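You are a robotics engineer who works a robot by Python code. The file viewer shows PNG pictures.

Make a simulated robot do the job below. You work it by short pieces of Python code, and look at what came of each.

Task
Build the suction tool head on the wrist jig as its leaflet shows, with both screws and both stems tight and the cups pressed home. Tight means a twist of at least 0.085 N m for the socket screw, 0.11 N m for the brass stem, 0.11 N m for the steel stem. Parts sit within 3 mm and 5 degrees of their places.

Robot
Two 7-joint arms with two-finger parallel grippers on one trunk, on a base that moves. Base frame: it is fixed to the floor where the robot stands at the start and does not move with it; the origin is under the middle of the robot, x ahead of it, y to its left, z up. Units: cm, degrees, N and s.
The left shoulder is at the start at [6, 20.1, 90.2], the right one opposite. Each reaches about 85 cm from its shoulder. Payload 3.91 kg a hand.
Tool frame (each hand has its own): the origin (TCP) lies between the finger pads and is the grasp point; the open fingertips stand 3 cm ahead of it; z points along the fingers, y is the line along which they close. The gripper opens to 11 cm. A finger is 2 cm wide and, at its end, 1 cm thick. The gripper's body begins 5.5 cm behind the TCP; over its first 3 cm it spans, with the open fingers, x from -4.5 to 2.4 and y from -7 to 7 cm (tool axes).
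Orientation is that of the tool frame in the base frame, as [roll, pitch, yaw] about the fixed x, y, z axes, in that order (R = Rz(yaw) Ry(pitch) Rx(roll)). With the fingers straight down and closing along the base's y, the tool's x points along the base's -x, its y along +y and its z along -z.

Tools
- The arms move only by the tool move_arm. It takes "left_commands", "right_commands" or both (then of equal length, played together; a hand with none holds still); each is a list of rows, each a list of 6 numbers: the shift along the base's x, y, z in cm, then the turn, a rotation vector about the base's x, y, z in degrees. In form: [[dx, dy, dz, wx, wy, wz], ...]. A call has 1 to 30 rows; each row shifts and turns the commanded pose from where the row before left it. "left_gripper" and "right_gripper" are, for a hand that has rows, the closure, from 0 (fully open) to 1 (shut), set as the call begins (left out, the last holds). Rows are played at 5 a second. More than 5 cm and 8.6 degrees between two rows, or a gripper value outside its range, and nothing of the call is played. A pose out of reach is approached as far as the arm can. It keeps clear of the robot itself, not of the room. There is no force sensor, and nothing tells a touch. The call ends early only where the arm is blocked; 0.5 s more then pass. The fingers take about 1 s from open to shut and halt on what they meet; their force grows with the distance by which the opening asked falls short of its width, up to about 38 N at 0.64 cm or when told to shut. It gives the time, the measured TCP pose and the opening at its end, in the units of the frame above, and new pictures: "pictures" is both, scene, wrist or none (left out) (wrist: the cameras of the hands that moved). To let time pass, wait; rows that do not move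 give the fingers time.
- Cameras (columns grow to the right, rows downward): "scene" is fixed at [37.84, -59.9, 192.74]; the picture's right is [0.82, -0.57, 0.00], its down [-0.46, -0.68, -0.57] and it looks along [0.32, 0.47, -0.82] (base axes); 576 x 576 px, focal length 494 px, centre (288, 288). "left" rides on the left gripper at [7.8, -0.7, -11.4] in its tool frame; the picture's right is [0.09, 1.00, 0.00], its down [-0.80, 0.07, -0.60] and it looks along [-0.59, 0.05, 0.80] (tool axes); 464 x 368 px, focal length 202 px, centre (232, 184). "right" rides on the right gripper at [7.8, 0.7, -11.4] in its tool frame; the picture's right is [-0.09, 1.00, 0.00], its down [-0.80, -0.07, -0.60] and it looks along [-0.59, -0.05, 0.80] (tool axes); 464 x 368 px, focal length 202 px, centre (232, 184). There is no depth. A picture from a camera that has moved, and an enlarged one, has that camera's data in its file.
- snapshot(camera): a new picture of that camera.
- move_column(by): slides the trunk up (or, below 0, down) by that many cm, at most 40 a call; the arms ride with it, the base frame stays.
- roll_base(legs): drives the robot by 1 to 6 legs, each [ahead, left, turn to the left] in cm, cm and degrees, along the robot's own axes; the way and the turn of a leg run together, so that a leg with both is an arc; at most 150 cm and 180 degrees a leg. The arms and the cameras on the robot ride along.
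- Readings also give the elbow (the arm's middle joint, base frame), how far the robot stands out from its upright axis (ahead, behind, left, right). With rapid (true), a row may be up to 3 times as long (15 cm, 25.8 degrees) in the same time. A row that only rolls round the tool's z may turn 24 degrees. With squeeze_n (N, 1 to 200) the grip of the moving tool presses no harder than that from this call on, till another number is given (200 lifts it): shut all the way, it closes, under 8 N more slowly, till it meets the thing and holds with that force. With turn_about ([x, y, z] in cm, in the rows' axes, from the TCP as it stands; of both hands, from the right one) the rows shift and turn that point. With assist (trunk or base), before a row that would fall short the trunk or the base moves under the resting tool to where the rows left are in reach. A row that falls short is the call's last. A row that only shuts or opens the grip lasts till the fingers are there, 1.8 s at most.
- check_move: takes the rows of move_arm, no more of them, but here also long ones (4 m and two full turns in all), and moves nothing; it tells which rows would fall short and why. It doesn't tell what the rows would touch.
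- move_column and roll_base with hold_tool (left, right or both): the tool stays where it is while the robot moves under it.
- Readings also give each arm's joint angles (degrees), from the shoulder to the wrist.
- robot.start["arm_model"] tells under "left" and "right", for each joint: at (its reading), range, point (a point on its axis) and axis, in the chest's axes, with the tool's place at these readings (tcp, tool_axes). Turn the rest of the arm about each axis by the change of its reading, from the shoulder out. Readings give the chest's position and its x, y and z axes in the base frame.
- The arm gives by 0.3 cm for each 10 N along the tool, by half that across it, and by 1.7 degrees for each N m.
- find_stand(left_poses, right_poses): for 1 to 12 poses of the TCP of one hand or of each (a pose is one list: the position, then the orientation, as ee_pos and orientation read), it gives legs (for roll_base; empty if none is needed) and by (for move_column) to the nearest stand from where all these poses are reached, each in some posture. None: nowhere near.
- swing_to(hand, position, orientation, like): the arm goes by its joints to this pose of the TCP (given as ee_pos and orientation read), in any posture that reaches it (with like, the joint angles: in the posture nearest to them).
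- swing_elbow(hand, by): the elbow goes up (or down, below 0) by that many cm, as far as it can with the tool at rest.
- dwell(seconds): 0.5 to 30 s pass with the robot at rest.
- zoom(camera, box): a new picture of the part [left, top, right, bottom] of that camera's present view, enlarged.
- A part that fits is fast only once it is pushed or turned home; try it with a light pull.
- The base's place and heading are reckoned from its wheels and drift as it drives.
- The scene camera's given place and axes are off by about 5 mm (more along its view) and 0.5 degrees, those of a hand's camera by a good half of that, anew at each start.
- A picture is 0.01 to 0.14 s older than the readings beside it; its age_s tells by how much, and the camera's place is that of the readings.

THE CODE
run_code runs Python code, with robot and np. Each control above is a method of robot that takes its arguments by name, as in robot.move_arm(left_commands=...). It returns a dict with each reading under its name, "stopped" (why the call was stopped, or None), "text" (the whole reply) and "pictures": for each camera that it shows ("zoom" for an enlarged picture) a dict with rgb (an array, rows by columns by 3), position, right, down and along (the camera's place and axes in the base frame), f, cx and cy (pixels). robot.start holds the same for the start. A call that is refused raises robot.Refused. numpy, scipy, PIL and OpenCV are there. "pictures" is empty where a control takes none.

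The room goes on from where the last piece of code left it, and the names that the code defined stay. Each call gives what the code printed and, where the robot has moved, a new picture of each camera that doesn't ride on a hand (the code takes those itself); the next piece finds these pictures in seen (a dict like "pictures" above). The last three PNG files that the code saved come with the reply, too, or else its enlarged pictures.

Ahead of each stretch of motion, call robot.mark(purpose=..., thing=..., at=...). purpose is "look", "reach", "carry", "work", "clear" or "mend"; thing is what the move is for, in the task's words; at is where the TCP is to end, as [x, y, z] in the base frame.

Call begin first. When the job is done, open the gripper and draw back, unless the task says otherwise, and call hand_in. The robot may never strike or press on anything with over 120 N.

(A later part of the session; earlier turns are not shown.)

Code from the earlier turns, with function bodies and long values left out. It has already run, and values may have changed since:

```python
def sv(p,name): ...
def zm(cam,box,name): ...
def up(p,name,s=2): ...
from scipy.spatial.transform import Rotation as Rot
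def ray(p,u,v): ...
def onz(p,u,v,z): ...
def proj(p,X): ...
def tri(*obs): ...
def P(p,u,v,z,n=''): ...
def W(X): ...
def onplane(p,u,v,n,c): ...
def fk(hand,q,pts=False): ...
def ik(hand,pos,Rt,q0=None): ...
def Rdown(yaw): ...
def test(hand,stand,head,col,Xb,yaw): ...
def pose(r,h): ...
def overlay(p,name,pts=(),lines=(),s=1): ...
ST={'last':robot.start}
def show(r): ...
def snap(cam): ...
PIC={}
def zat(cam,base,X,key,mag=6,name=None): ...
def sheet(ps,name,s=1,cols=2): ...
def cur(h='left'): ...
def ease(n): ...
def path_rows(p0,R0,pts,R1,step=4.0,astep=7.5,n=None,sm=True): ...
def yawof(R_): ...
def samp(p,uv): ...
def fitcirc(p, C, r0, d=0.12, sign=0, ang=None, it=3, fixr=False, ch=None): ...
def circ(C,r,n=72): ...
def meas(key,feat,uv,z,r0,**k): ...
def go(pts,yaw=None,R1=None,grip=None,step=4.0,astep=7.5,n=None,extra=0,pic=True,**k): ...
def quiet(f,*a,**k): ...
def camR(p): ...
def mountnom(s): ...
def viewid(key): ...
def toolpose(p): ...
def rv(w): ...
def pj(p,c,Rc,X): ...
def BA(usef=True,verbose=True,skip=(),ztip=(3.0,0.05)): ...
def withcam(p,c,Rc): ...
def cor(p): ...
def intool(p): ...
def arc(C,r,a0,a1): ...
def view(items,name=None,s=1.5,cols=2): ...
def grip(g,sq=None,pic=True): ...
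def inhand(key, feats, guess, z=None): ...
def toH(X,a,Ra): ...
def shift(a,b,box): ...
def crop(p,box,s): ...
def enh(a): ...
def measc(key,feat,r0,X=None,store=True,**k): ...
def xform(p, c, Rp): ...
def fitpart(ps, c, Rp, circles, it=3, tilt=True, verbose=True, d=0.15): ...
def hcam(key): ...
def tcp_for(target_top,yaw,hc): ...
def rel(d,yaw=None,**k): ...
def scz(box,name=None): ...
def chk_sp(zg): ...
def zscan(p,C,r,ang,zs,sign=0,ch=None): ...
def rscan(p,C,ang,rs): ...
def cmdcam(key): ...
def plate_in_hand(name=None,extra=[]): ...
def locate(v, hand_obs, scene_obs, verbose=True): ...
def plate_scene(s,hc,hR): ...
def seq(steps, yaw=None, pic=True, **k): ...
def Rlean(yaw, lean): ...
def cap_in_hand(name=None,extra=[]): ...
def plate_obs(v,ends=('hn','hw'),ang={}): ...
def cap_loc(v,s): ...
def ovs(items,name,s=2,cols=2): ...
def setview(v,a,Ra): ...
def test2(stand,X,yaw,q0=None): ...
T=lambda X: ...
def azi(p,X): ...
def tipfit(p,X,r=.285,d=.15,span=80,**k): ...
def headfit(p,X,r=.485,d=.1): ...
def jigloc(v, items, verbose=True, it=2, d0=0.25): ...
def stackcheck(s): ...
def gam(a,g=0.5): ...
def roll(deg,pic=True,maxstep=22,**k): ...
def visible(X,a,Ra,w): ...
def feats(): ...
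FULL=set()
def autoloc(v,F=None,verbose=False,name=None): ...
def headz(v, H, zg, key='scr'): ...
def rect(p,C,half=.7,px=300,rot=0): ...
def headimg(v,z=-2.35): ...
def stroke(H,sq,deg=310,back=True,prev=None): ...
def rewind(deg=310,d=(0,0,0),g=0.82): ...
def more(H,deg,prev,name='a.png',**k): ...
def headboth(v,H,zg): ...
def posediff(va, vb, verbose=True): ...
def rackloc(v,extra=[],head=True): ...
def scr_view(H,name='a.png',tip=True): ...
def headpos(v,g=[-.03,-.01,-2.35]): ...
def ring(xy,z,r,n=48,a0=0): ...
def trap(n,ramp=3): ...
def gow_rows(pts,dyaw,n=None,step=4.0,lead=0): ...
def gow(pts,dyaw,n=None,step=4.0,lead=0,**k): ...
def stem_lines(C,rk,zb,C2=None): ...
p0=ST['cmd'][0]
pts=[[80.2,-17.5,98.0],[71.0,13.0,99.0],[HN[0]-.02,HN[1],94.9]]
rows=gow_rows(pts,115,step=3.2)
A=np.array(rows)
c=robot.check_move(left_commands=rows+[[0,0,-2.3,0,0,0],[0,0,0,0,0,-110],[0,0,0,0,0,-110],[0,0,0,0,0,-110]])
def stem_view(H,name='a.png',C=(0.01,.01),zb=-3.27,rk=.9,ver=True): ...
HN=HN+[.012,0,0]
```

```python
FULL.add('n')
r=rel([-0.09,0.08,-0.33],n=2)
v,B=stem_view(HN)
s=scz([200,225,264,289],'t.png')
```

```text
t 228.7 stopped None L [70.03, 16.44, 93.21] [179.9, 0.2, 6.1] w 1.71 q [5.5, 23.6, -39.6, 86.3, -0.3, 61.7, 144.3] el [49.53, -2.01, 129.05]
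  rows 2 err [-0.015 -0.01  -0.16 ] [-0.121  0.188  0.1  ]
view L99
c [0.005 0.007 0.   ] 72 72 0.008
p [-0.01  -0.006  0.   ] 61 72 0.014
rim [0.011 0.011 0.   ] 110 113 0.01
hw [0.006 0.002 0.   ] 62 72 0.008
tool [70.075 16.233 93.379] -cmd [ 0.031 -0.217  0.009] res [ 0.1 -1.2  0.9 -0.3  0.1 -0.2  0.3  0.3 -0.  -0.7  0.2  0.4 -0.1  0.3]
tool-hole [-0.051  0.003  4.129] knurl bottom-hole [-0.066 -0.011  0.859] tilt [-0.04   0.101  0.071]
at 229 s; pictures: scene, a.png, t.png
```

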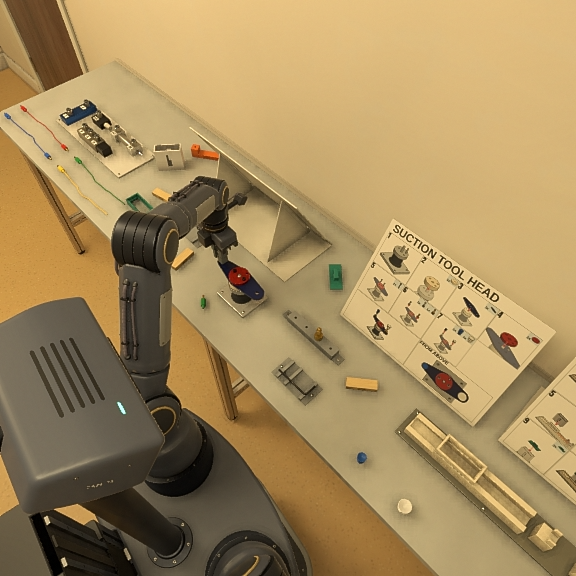

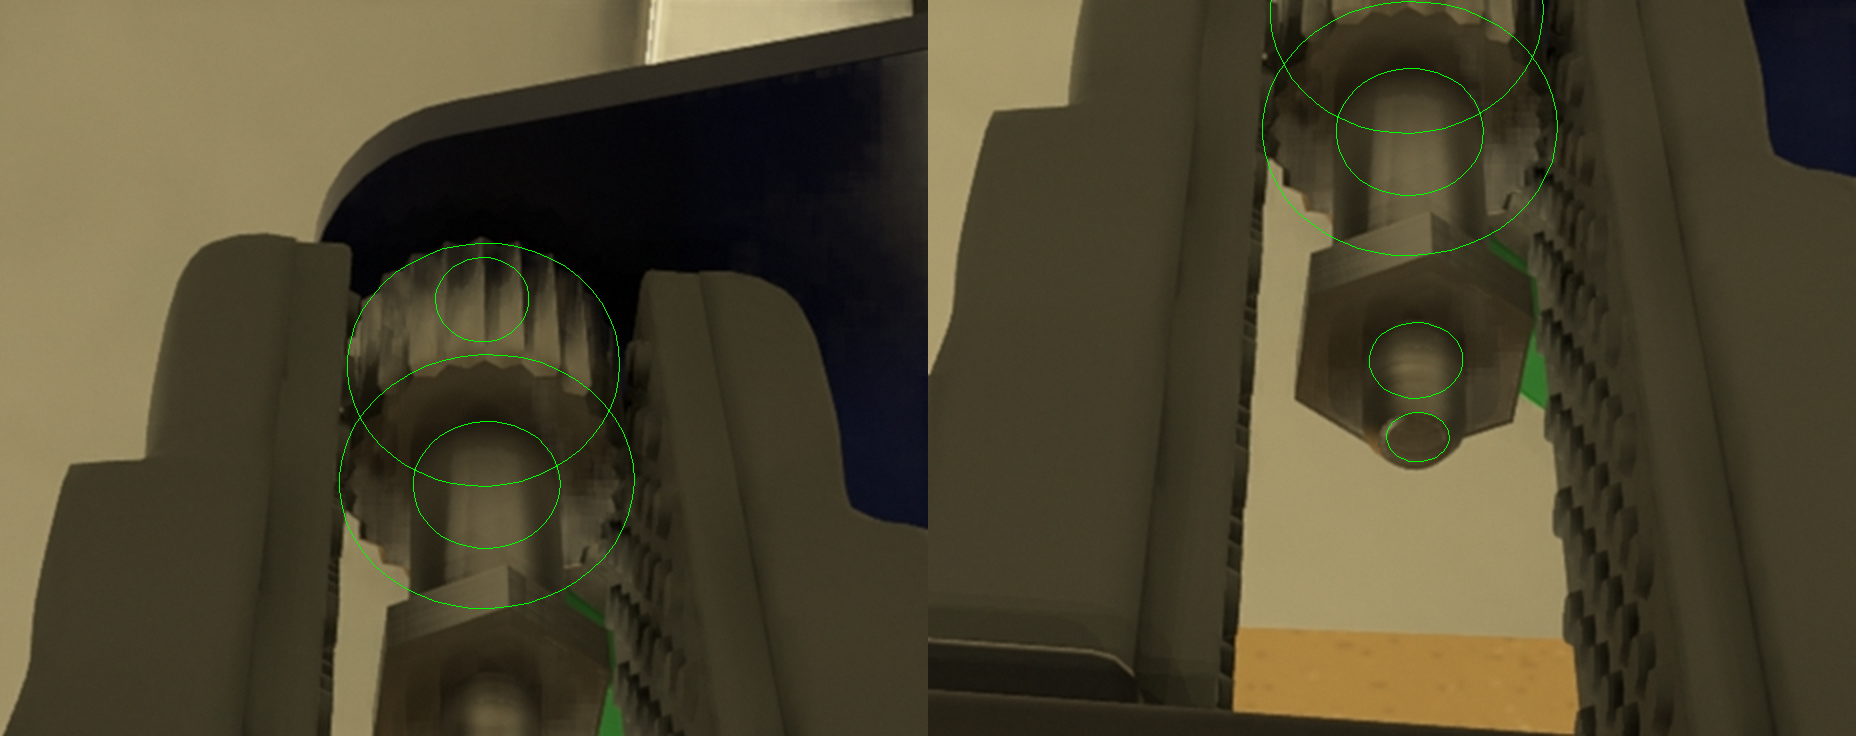

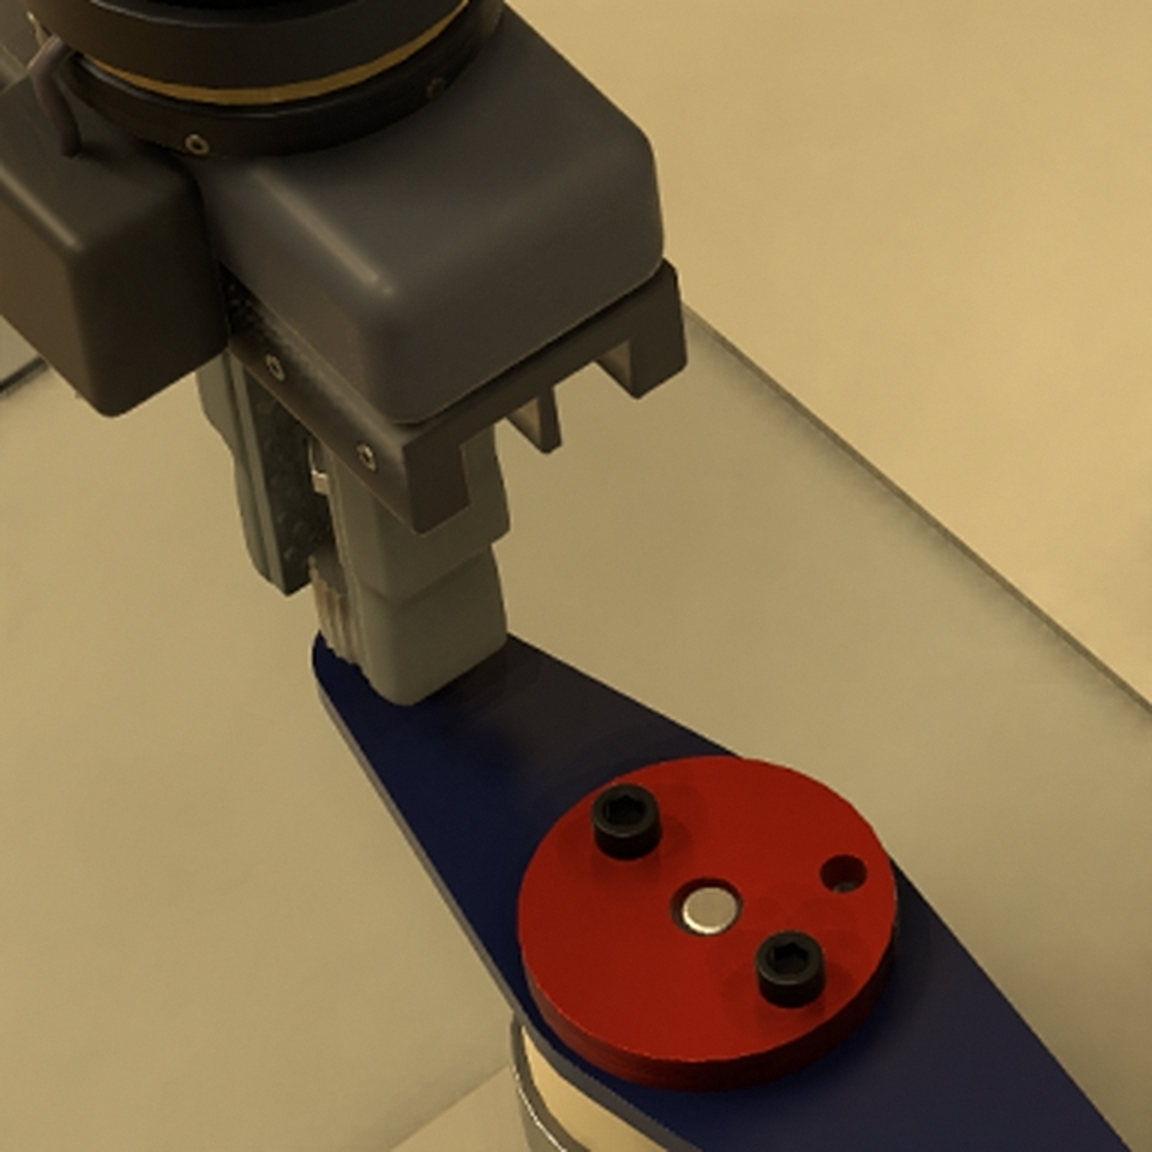

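```python
r=rel([0.035,0.0,-0.32],n=2)
v,B=stem_view(HN)
```

```text
t 229.6 stopped None L [70.09, 16.3, 93.24] [179.9, 0.1, 6.1] w 1.71 q [5.8, 23.9, -39.5, 86.4, -0.1, 61.3, 144.1] el [49.7, -1.9, 128.53]
  rows 2 err [ 0.01 -0.15  0.19] [-0.11   0.089  0.1  ]
view L100
c [0.003 0.002 0.   ] 72 72 0.006
p [-0.01  -0.005  0.   ] 64 72 0.013
rim [0.008 0.005 0.   ] 112 113 0.012
hw [0.005 0.006 0.   ] 62 72 0.008
tool [70.121 16.25  93.159] -cmd [ 0.042 -0.2    0.109] res [ 0.5 -0.1  0.3 -0.2  0.  -0.1  0.   0.2  0.  -0.7  0.   0.3 -0.   0.3]
tool-hole [-0.005  0.02   3.909] knurl bottom-hole [-0.017  0.007  0.639] tilt [-0.041  0.046  0.074]
at 230 s; pictures: scene, a.png
```

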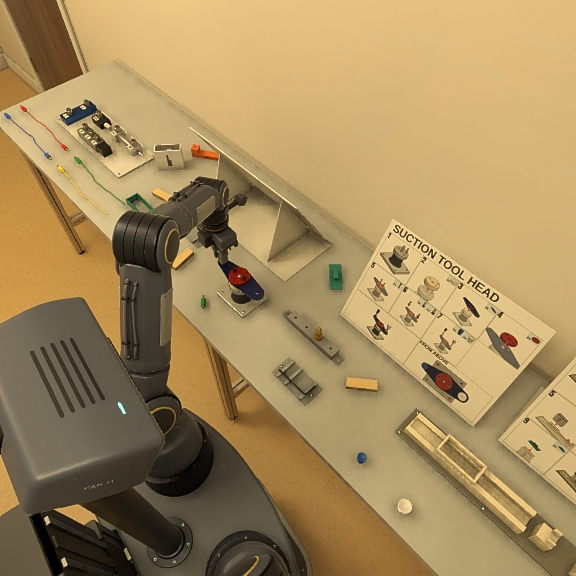

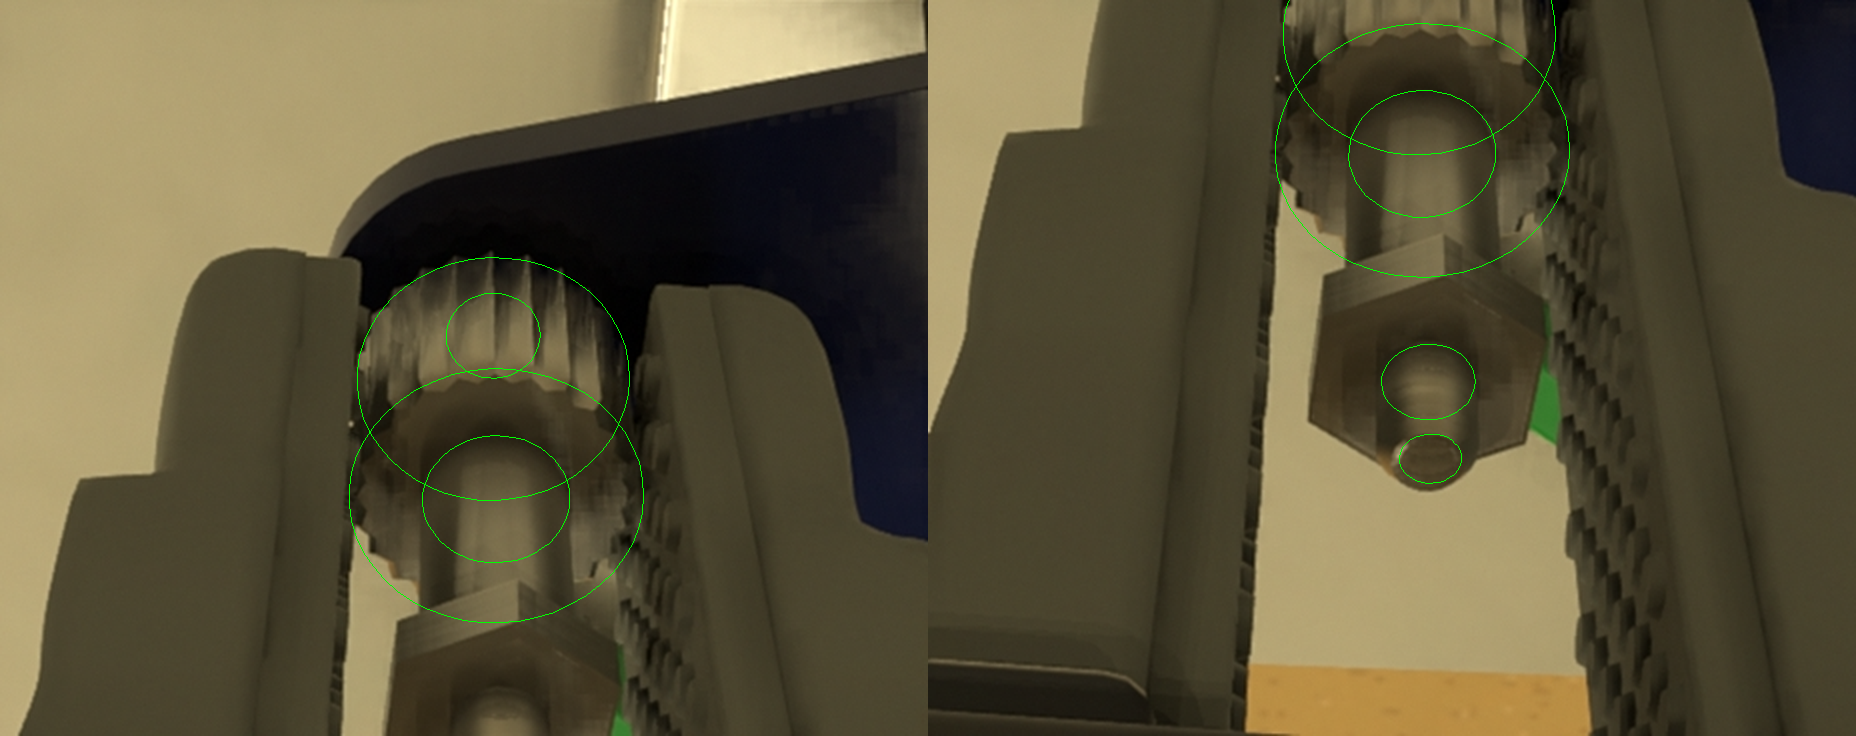

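```python
r=rel([0.0,0.0,-0.2],n=1)
v,B=stem_view(HN)
```

```text
t 230.0 stopped None L [70.08, 16.23, 93.1] [179.8, 0.1, 6.1] w 1.71 q [5.9, 24.1, -39.5, 86.4, 0.1, 61.2, 144.0] el [49.89, -1.78, 128.46]
  rows 1 err [ 0.   -0.22  0.25] [-0.209  0.078  0.1  ]
view L101
c [0.005 0.002 0.   ] 72 72 0.006
p [ 0.005 -0.003  0.   ] 72 72 0.017
rim [0.007 0.004 0.   ] 107 113 0.012
hw [0.005 0.004 0.   ] 63 72 0.009
tool [70.127 16.213 93.029] -cmd [ 0.048 -0.237  0.179] res [ 0.5 -0.8  0.6 -0.3 -0.1  0.1  0.1 -0.  -0.1 -0.1  0.1  0.1  0.2  0.1]
tool-hole [ 0.001 -0.017  3.779] knurl bottom-hole [-0.01  -0.036  0.509] tilt [-0.146  0.039  0.085]
at 230 s; pictures: scene, a.png
```

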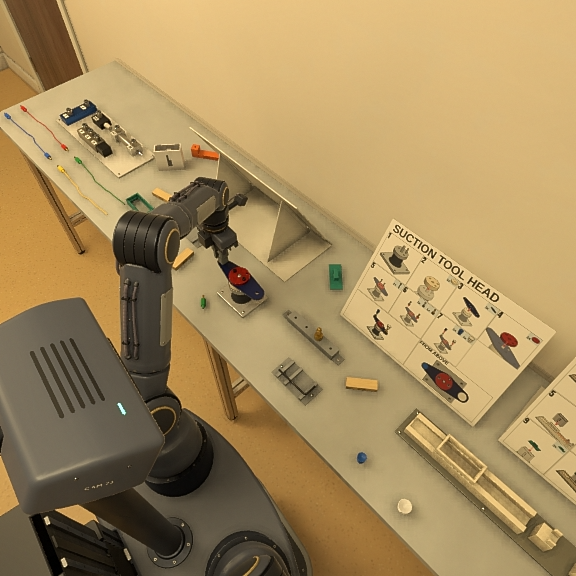

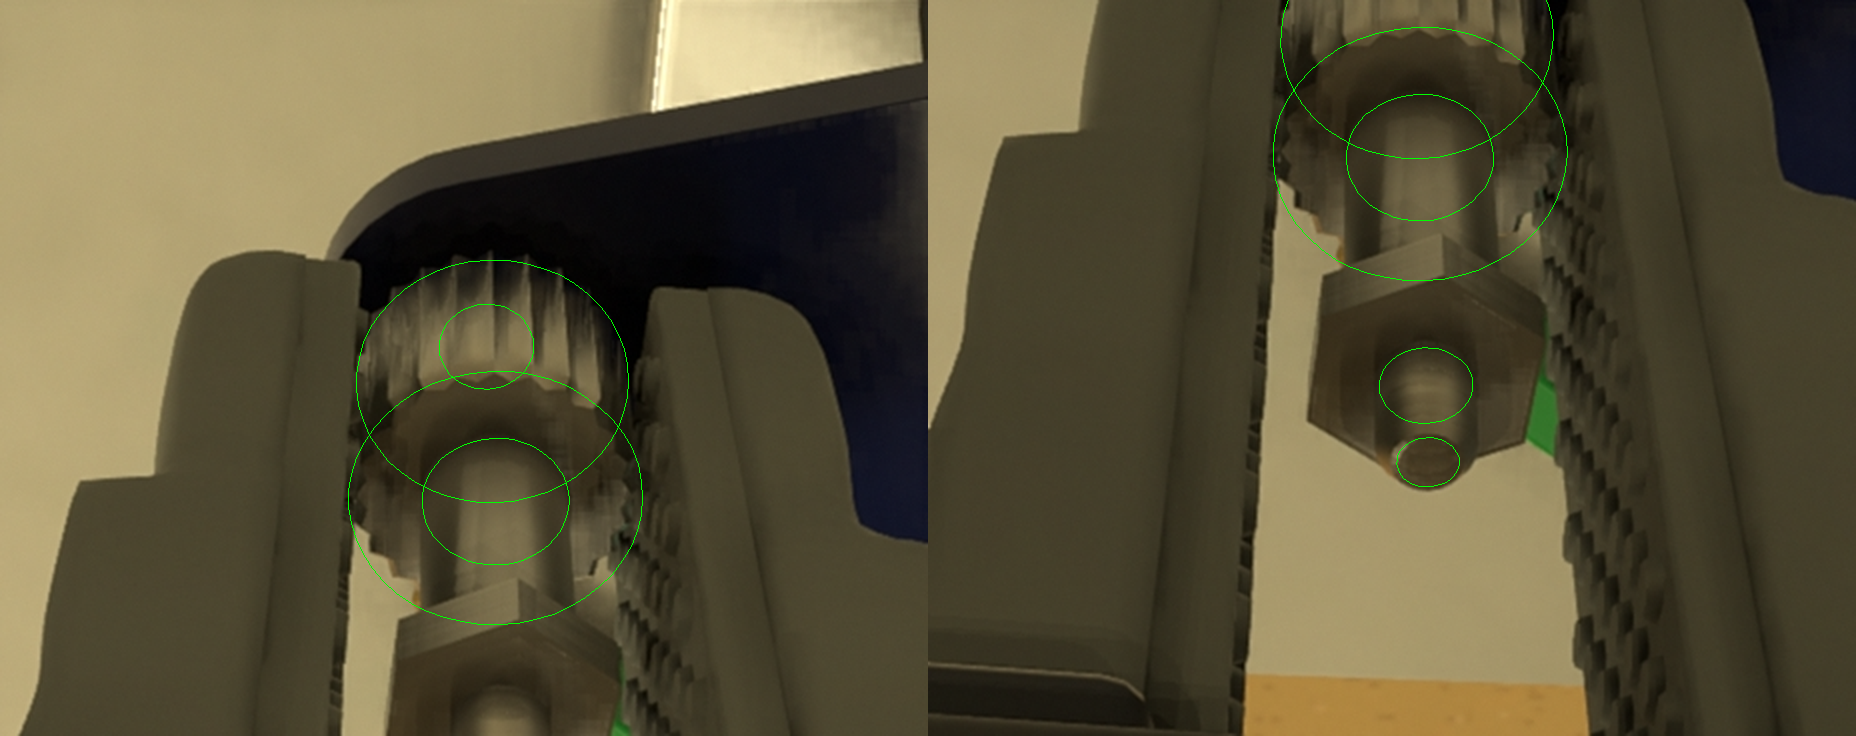

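```python
r=rel([0.0,0.02,-0.15],n=1)
v,B=stem_view(HN)
```

```text
t 230.4 stopped None L [70.07, 16.23, 93.09] [-180.0, 0.0, 6.2] w 1.71 q [6.0, 24.1, -39.4, 86.3, 0.1, 61.2, 144.0] el [49.6, -1.88, 128.94]
  rows 1 err [-0.01 -0.24  0.39] [0.  0.  0.2]
view L102
c [0.006 0.    0.   ] 72 72 0.006
p [-0.01  -0.003  0.   ] 65 72 0.012
rim [0.004 0.001 0.   ] 100 113 0.011
hw [0.007 0.01  0.   ] 62 72 0.008
tool [70.128 16.209 93.024] -cmd [ 0.049 -0.262  0.324] res [ 0.6 -1.   1.2 -0.6 -0.  -0.1 -0.1  0.3  0.2 -0.7 -0.   0.1  0.2  0.5]
tool-hole [ 0.002 -0.022  3.774] knurl bottom-hole [-0.007 -0.038  0.504] tilt [-0.101 -0.001  0.088]
at 230 s; pictures: scene, a.png
```

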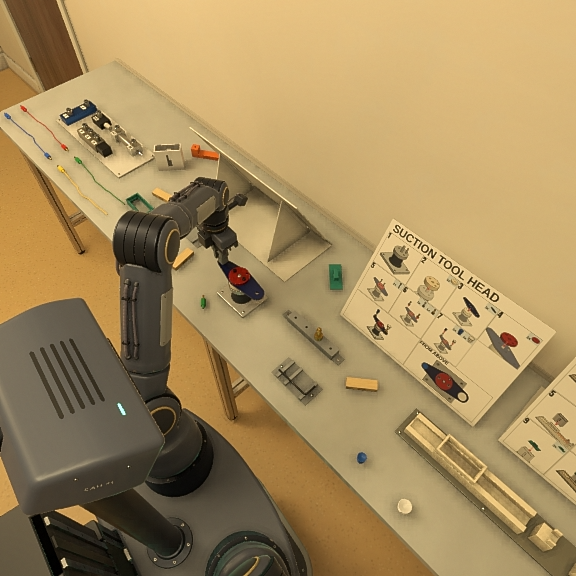

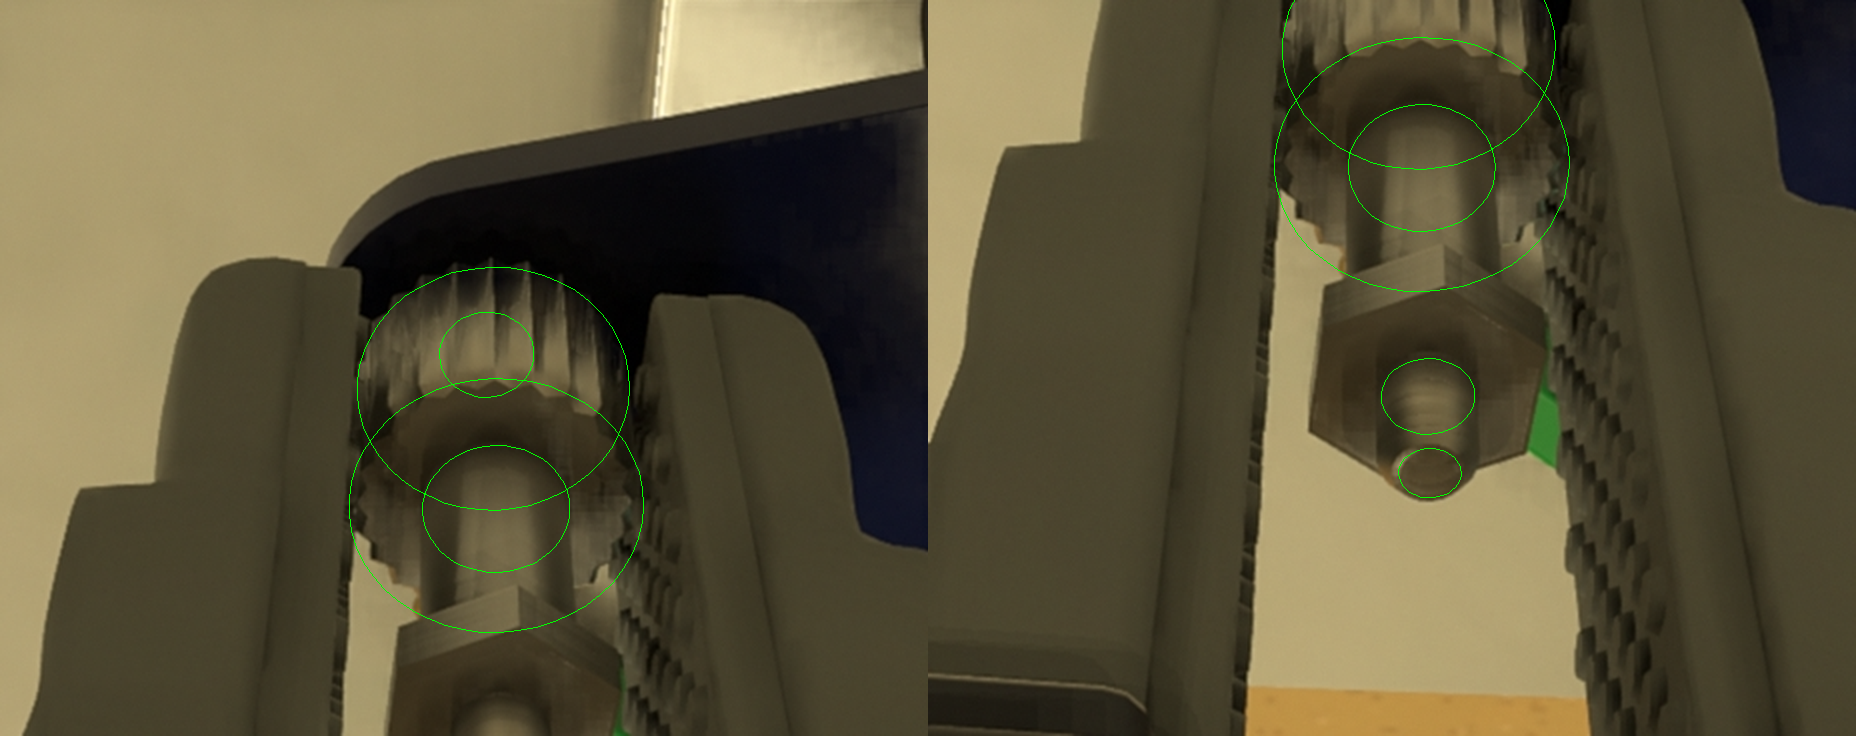

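```python
robot.mark(purpose='work',thing='steel stem',at=[float(x) for x in ST['cmd'][0]])
def turn_rows(deg,d=(0,0,0),mx=22):
    s=np.sign(deg);head=[4.,8.3];rest=abs(deg)-12.3
    n=2
    prof=lambda n:(lambda w:w/w.sum())(np.minimum(np.minimum((np.arange(n)+2)/3.,(n-np.arange(n)-.4)/2.5),1))
    while prof(n).max()*rest>mx:n+=1
    d=np.array(d,float)
    return [[*(d/2),s*h] for h in head]+[[0,0,0,s*x] for x in prof(n)*rest]
st=turn_rows(-325,(0.0,-0.12,0.08),mx=18);print(np.round([x[3] for x in st],1))
r=seq(st)
v,B=stem_view(HN)
```

```text
[ -4.   -8.3 -11.9 -17.8 -17.8 -17.8 -17.8 -17.8 -17.8 -17.8 -17.8 -17.8 -17.8 -17.8 -17.8 -17.8 -17.8 -17.8 -17.8 -11.4  -4.3]
t 234.9 stopped None L [70.0, 16.23, 93.0] [-179.8, 0.0, 41.3] w 1.69 q [47.6, 20.8, 17.9, 86.7, -26.0, 64.8, -161.6] el [43.75, 5.17, 126.95]
  rows 21 err [-0.08 -0.12  0.22] [0.151 0.132 0.3  ]
view L103
c [0.003 0.004 0.   ] 72 72 0.006
p [-0.009 -0.004  0.   ] 72 72 0.009
rim [0.002 0.001 0.   ] 51 52 0.01
tool [70.165 16.202 92.925] -cmd [ 0.086 -0.149  0.145] res [ 1.4 -0.4  0.3 -0.1 -0.1  0.3 -0.   0.2  0.3 -0.4 -0.1  0.1]
tool-hole [ 0.039 -0.029  3.675] knurl bottom-hole [ 0.035 -0.038  0.405] tilt [0.09  0.052 0.281]
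at 235 s; pictures: scene, a.png
```

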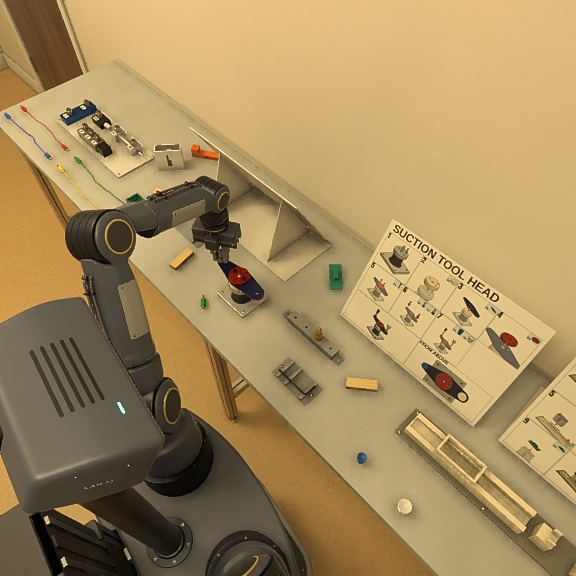

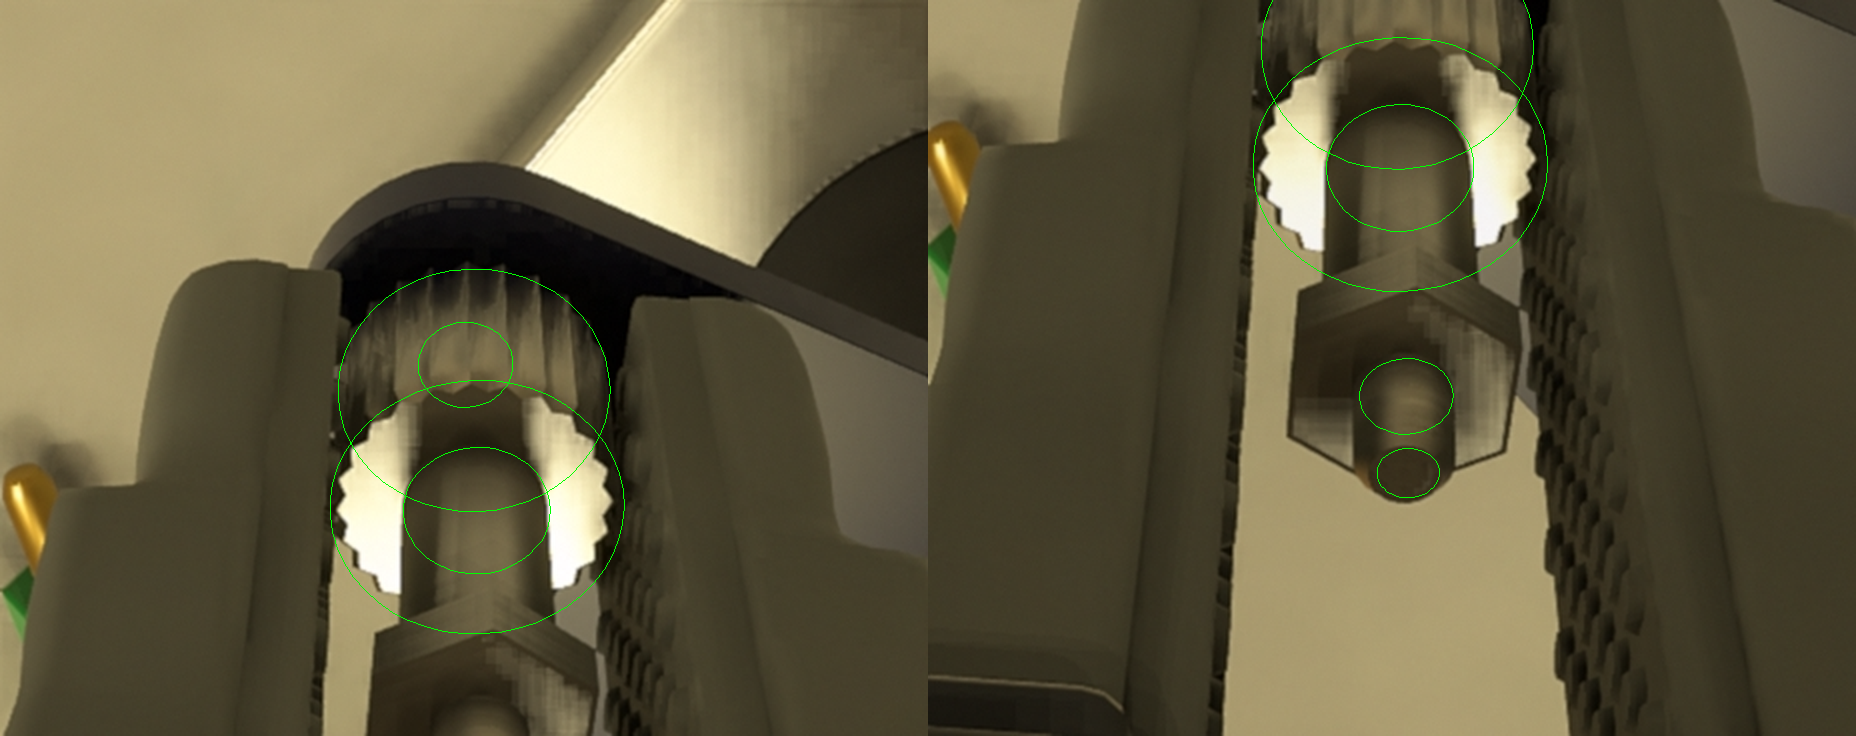

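```python
def stem_h(v,H,rk=.85):
    # height of the stem from its barb tip / hex, assuming it stands on the hole's axis
    p=cor(v+'ts');return zscan(p,[H[0],H[1],0],.2,azi(p,H+[0,0,4.6])+180+np.arange(-40,41,5),np.linspace(H[2]+4.1,H[2]+5.4,131))
def stem_pics(H,zb,name=None,rk=.85,rt=.16,rb=.25):
    v=view([('kn',H+[0,0,zb+.8],6),('ts',H+[0,0,zb+3.6],6)]);a,Ra=autoloc(v)
    L=[ring(H,H[2]+zb,rk),ring(H,H[2]+zb+1.5,rk),ring(H,H[2]+zb+4.51,rt),ring(H,H[2]+zb+3.85,rb)]
    print(v,'tool-hole',a-H,'yaw lag',(yawof(Ra)-yawof(ST['cmd'][1])+180)%360-180)
    if name:ovs([(cor(v+'kn'),[],L),(cor(v+'ts'),[],L)],name,2,2)
    return v
r=rewind(325,d=(0,0.0,-0.12),g=0.755)
va=stem_pics(HN,.41,'a.png')
```

```text
t 235.7 stopped None L [70.02, 16.13, 92.99] [-179.8, 0.0, 41.1] w 2.68 q [47.5, 20.7, 17.9, 87.0, -26.1, 64.6, -161.6] el [43.9, 4.79, 127.05]
t 239.6 stopped None L [70.22, 16.29, 92.72] [-179.9, 0.1, 6.4] w 2.68 q [6.3, 24.1, -38.8, 86.7, -0.3, 60.7, 144.8] el [49.8, -1.49, 128.51]
  rows 17 err [ 0.14 -0.06  0.06] [0.089 0.11  0.4  ]
view L104
L104 tool-hole [ 0.044 -0.043  3.475] yaw lag 0.2968681378681879
at 240 s; pictures: scene, a.png
```

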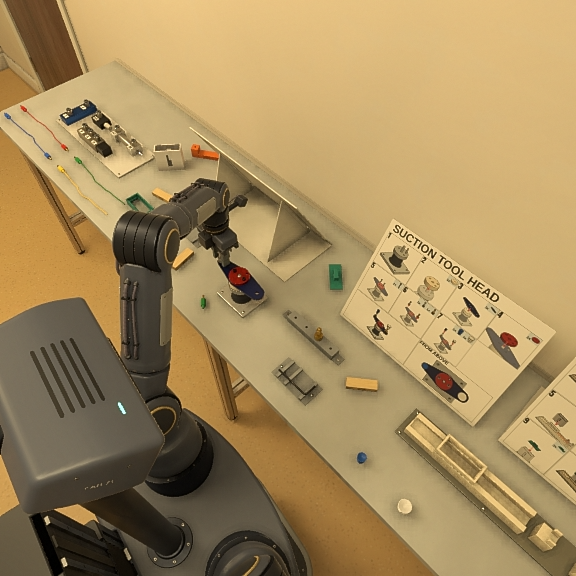

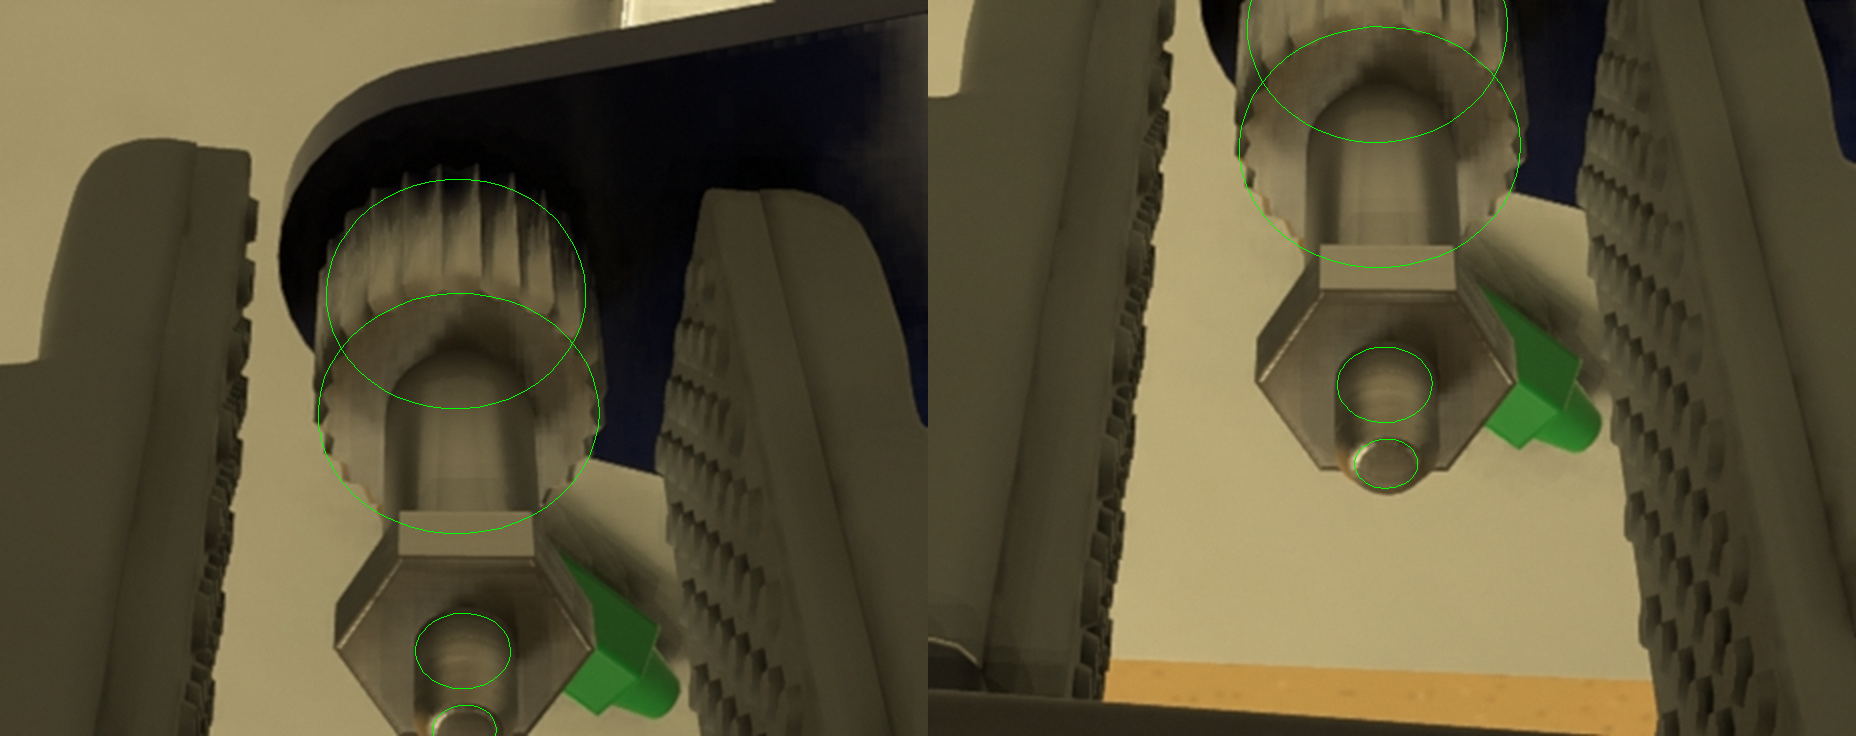

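```python
def hexang(v,H,zb,hr=.65):
    p=cor(v+'ts');a,Ra=toolpose(PIC[v+'full']);C=H+[0,0,zb+3.85];az=azi(p,C)
    best=None
    T=np.linspace(-.27,.27,15)
    # search hexagon angle, height-equivalent offset
    for dz in np.arange(-.3,.301,.02):
        for th in np.arange(0,60,1.):
            A=np.radians(th+60*np.arange(6));N=np.stack([np.cos(A),np.sin(A),0*A],1);Tn=np.stack([-np.sin(A),np.cos(A),0*A],1)
            P_=C+[0,0,dz]+N[:,None,:]*hr+Tn[:,None,:]*T[None,:,None]
            I1=samp(p,proj(p,P_+N[:,None,:]*.02));I0=samp(p,proj(p,P_-N[:,None,:]*.02))
            sc=np.sqrt(np.linalg.norm((I1-I0).mean(1),axis=1)).sum()
            if best is None or sc>best[0]:best=(sc,th,dz)
    return best[1],round(zb+best[2],3)
def heximg(v,H,zb):
    p=cor(v+'ts');C=H+[0,0,zb+3.85];return rect(p,C,1.0,360,0)
print(hexang(va,HN,.41))
def sstroke(H,zb,sq,deg,name='a.png',**k):
    grip(1.0,sq);v0=stem_pics(H,zb,**k);h0=hexang(v0,H,zb)
    roll(-deg);z1=max(zb-deg/3600,0);v1=stem_pics(H,z1,**k);h1=hexang(v1,H,z1)
    print('hex',h0,h1,'slip (mod 60)',(h1[0]-h0[0]+deg+30)%60-30)
    sheet([heximg(v0,H,zb),heximg(v1,H,z1),PIC[v0+'ts']['rgb'],PIC[v1+'ts']['rgb']],name,1.3,2);return v0,v1
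v0,v1=sstroke(HN,.41,14,325)
```

```text
(np.float64(10.0), np.float64(0.21))
t 241.3 stopped None L [70.07, 16.33, 92.69] [-180.0, -0.1, 6.4] w 1.69 q [6.4, 23.9, -38.8, 87.0, -0.2, 60.5, 144.6] el [49.8, -1.49, 128.51]
view L105
L105 tool-hole [-0.011 -0.001  3.438] yaw lag 0.3316328041002521
t 245.1 stopped None L [70.1, 16.26, 92.52] [-179.8, -0.1, 41.1] w 1.69 q [48.4, 21.1, 19.0, 87.3, -26.9, 64.2, -161.0] el [43.86, 5.4, 126.71]
  rows 17 err [ 0.02 -0.09 -0.14] [0.216 0.056 0.1  ]
view L106
L106 tool-hole [-0.011 -0.02   3.331] yaw lag 0.1116916330393849
hex (np.float64(13.0), np.float64(0.31)) (np.float64(46.0), np.float64(0.18)) slip (mod 60) -2.0
at 245 s; pictures: scene, a.png
```

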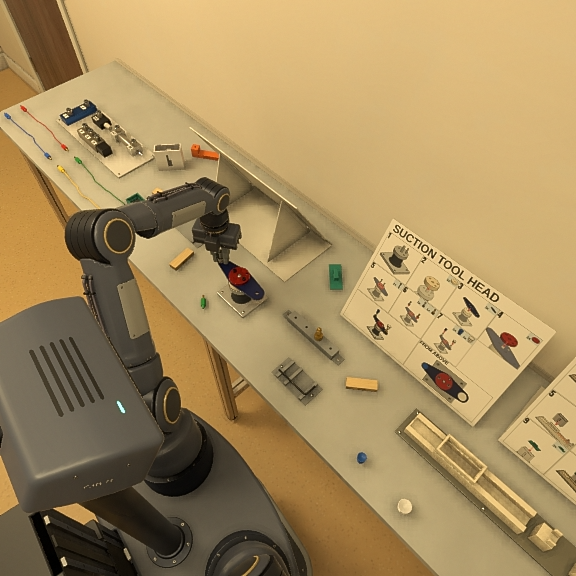

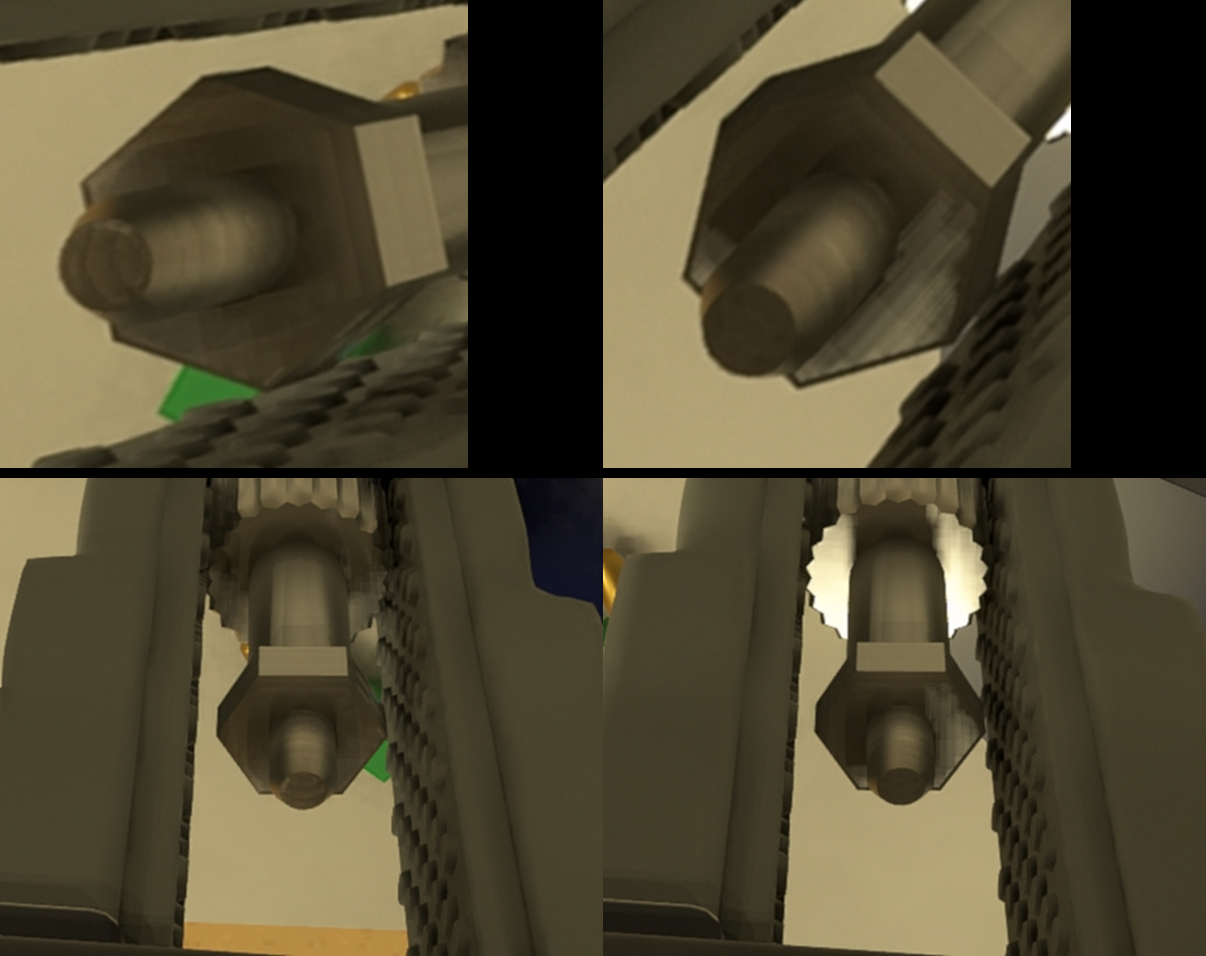

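```python
hexang.__defaults__=(.6,)
rewind(325,d=(0,0,-0.04),g=0.755)
v0,v1=sstroke(HN,.31,14,325)
```

```text
t 246.0 stopped None L [70.07, 16.12, 92.7] [-179.8, -0.2, 41.1] w 2.74 q [48.4, 21.0, 19.0, 87.2, -26.9, 64.4, -161.0] el [44.12, 5.35, 126.66]
t 249.9 stopped None L [70.05, 16.16, 92.66] [-180.0, 0.1, 6.4] w 2.74 q [7.0, 23.8, -37.8, 86.9, -0.9, 60.6, 145.1] el [49.28, -1.62, 128.49]
  rows 17 err [-0.03 -0.19  0.04] [-0.011  0.099  0.4  ]
t 251.8 stopped None L [70.0, 16.22, 92.71] [-179.9, 0.2, 6.4] w 1.69 q [6.9, 23.8, -37.9, 86.9, -1.0, 60.6, 145.2] el [49.62, -1.73, 128.63]
view L107
L107 tool-hole [-0.06  -0.045  3.454] yaw lag 0.23527072212266376
t 255.7 stopped None L [69.96, 16.22, 92.59] [-179.7, 0.2, 40.8] w 1.69 q [48.4, 21.3, 19.1, 86.7, -26.8, 65.0, -161.5] el [44.05, 5.44, 126.65]
  rows 17 err [-0.12 -0.13 -0.03] [ 0.096  0.348 -0.201]
view L108
L108 tool-hole [-0.027 -0.061  3.388] yaw lag -0.15388934147395616
hex (np.float64(40.0), np.float64(0.31)) (np.float64(22.0), np.float64(0.24)) slip (mod 60) 7.0
at 256 s; pictures: scene, a.png
```

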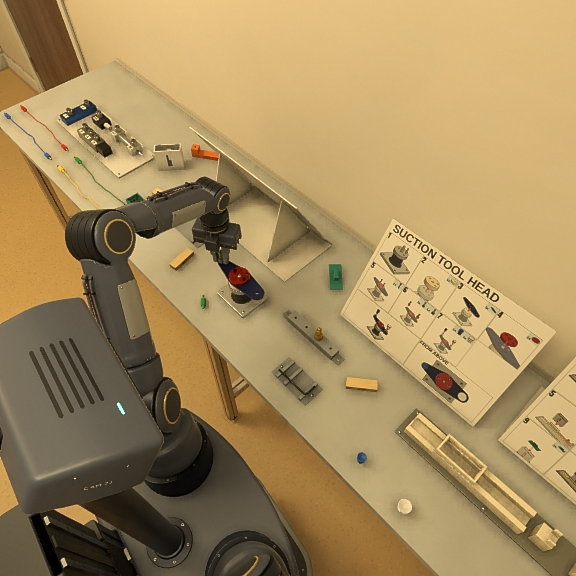

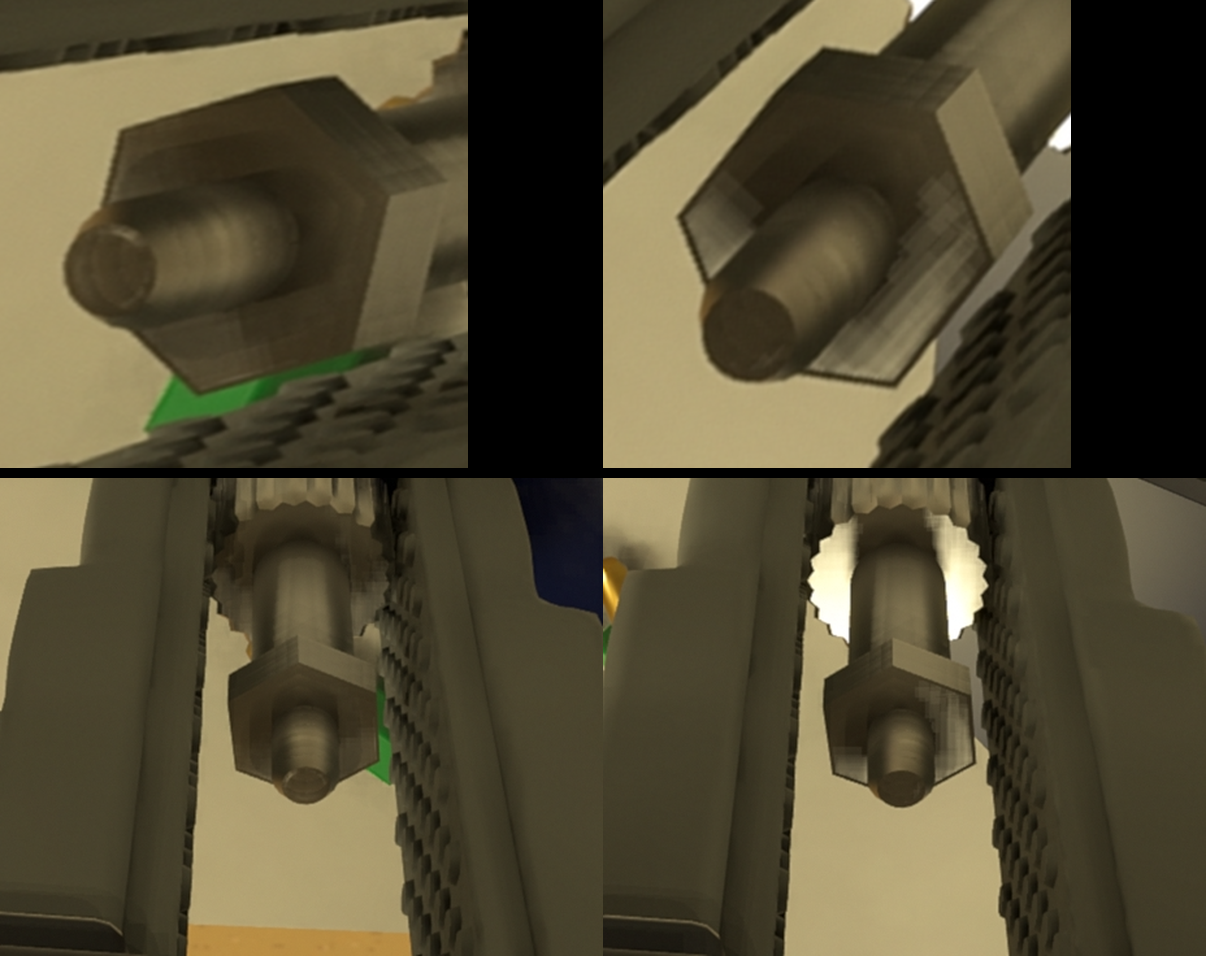

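```python
rewind(325,d=(0.02,0.02,-0.06),g=0.755)
v0,v1=sstroke(HN,.22,14,325)
```

```text
t 256.4 stopped None L [70.2, 16.21, 92.68] [179.8, 0.1, 41.1] w 2.73 q [48.6, 21.3, 19.2, 86.6, -26.3, 64.9, -161.5] el [44.05, 5.44, 126.65]
t 260.3 stopped None L [69.99, 16.35, 92.55] [180.0, 0.0, 6.4] w 2.73 q [6.7, 24.0, -38.4, 86.9, -0.4, 60.4, 144.7] el [50.02, -1.77, 128.84]
  rows 17 err [-0.11 -0.02 -0.01] [-0.   0.   0.4]
t 261.8 stopped None L [69.99, 16.33, 92.59] [-179.9, 0.3, 6.4] w 1.71 q [6.6, 24.1, -38.5, 86.8, -0.5, 60.6, 144.9] el [50.02, -1.77, 128.84]
view L109
L109 tool-hole [-0.015 -0.036  3.397] yaw lag 0.2770171805352959
t 265.6 stopped None L [69.98, 16.3, 92.53] [179.9, 0.2, 41.2] w 1.71 q [48.5, 21.2, 18.9, 86.9, -26.5, 64.6, -161.3] el [44.19, 5.4, 126.53]
  rows 17 err [-0.12 -0.07 -0.03] [-0.207  0.085  0.2  ]
view L110
L110 tool-hole [-0.017 -0.043  3.371] yaw lag 0.19324142610076933
hex (np.float64(21.0), np.float64(0.2)) (np.float64(45.0), np.float64(0.19)) slip (mod 60) -11.0
at 266 s; pictures: scene, a.png
```

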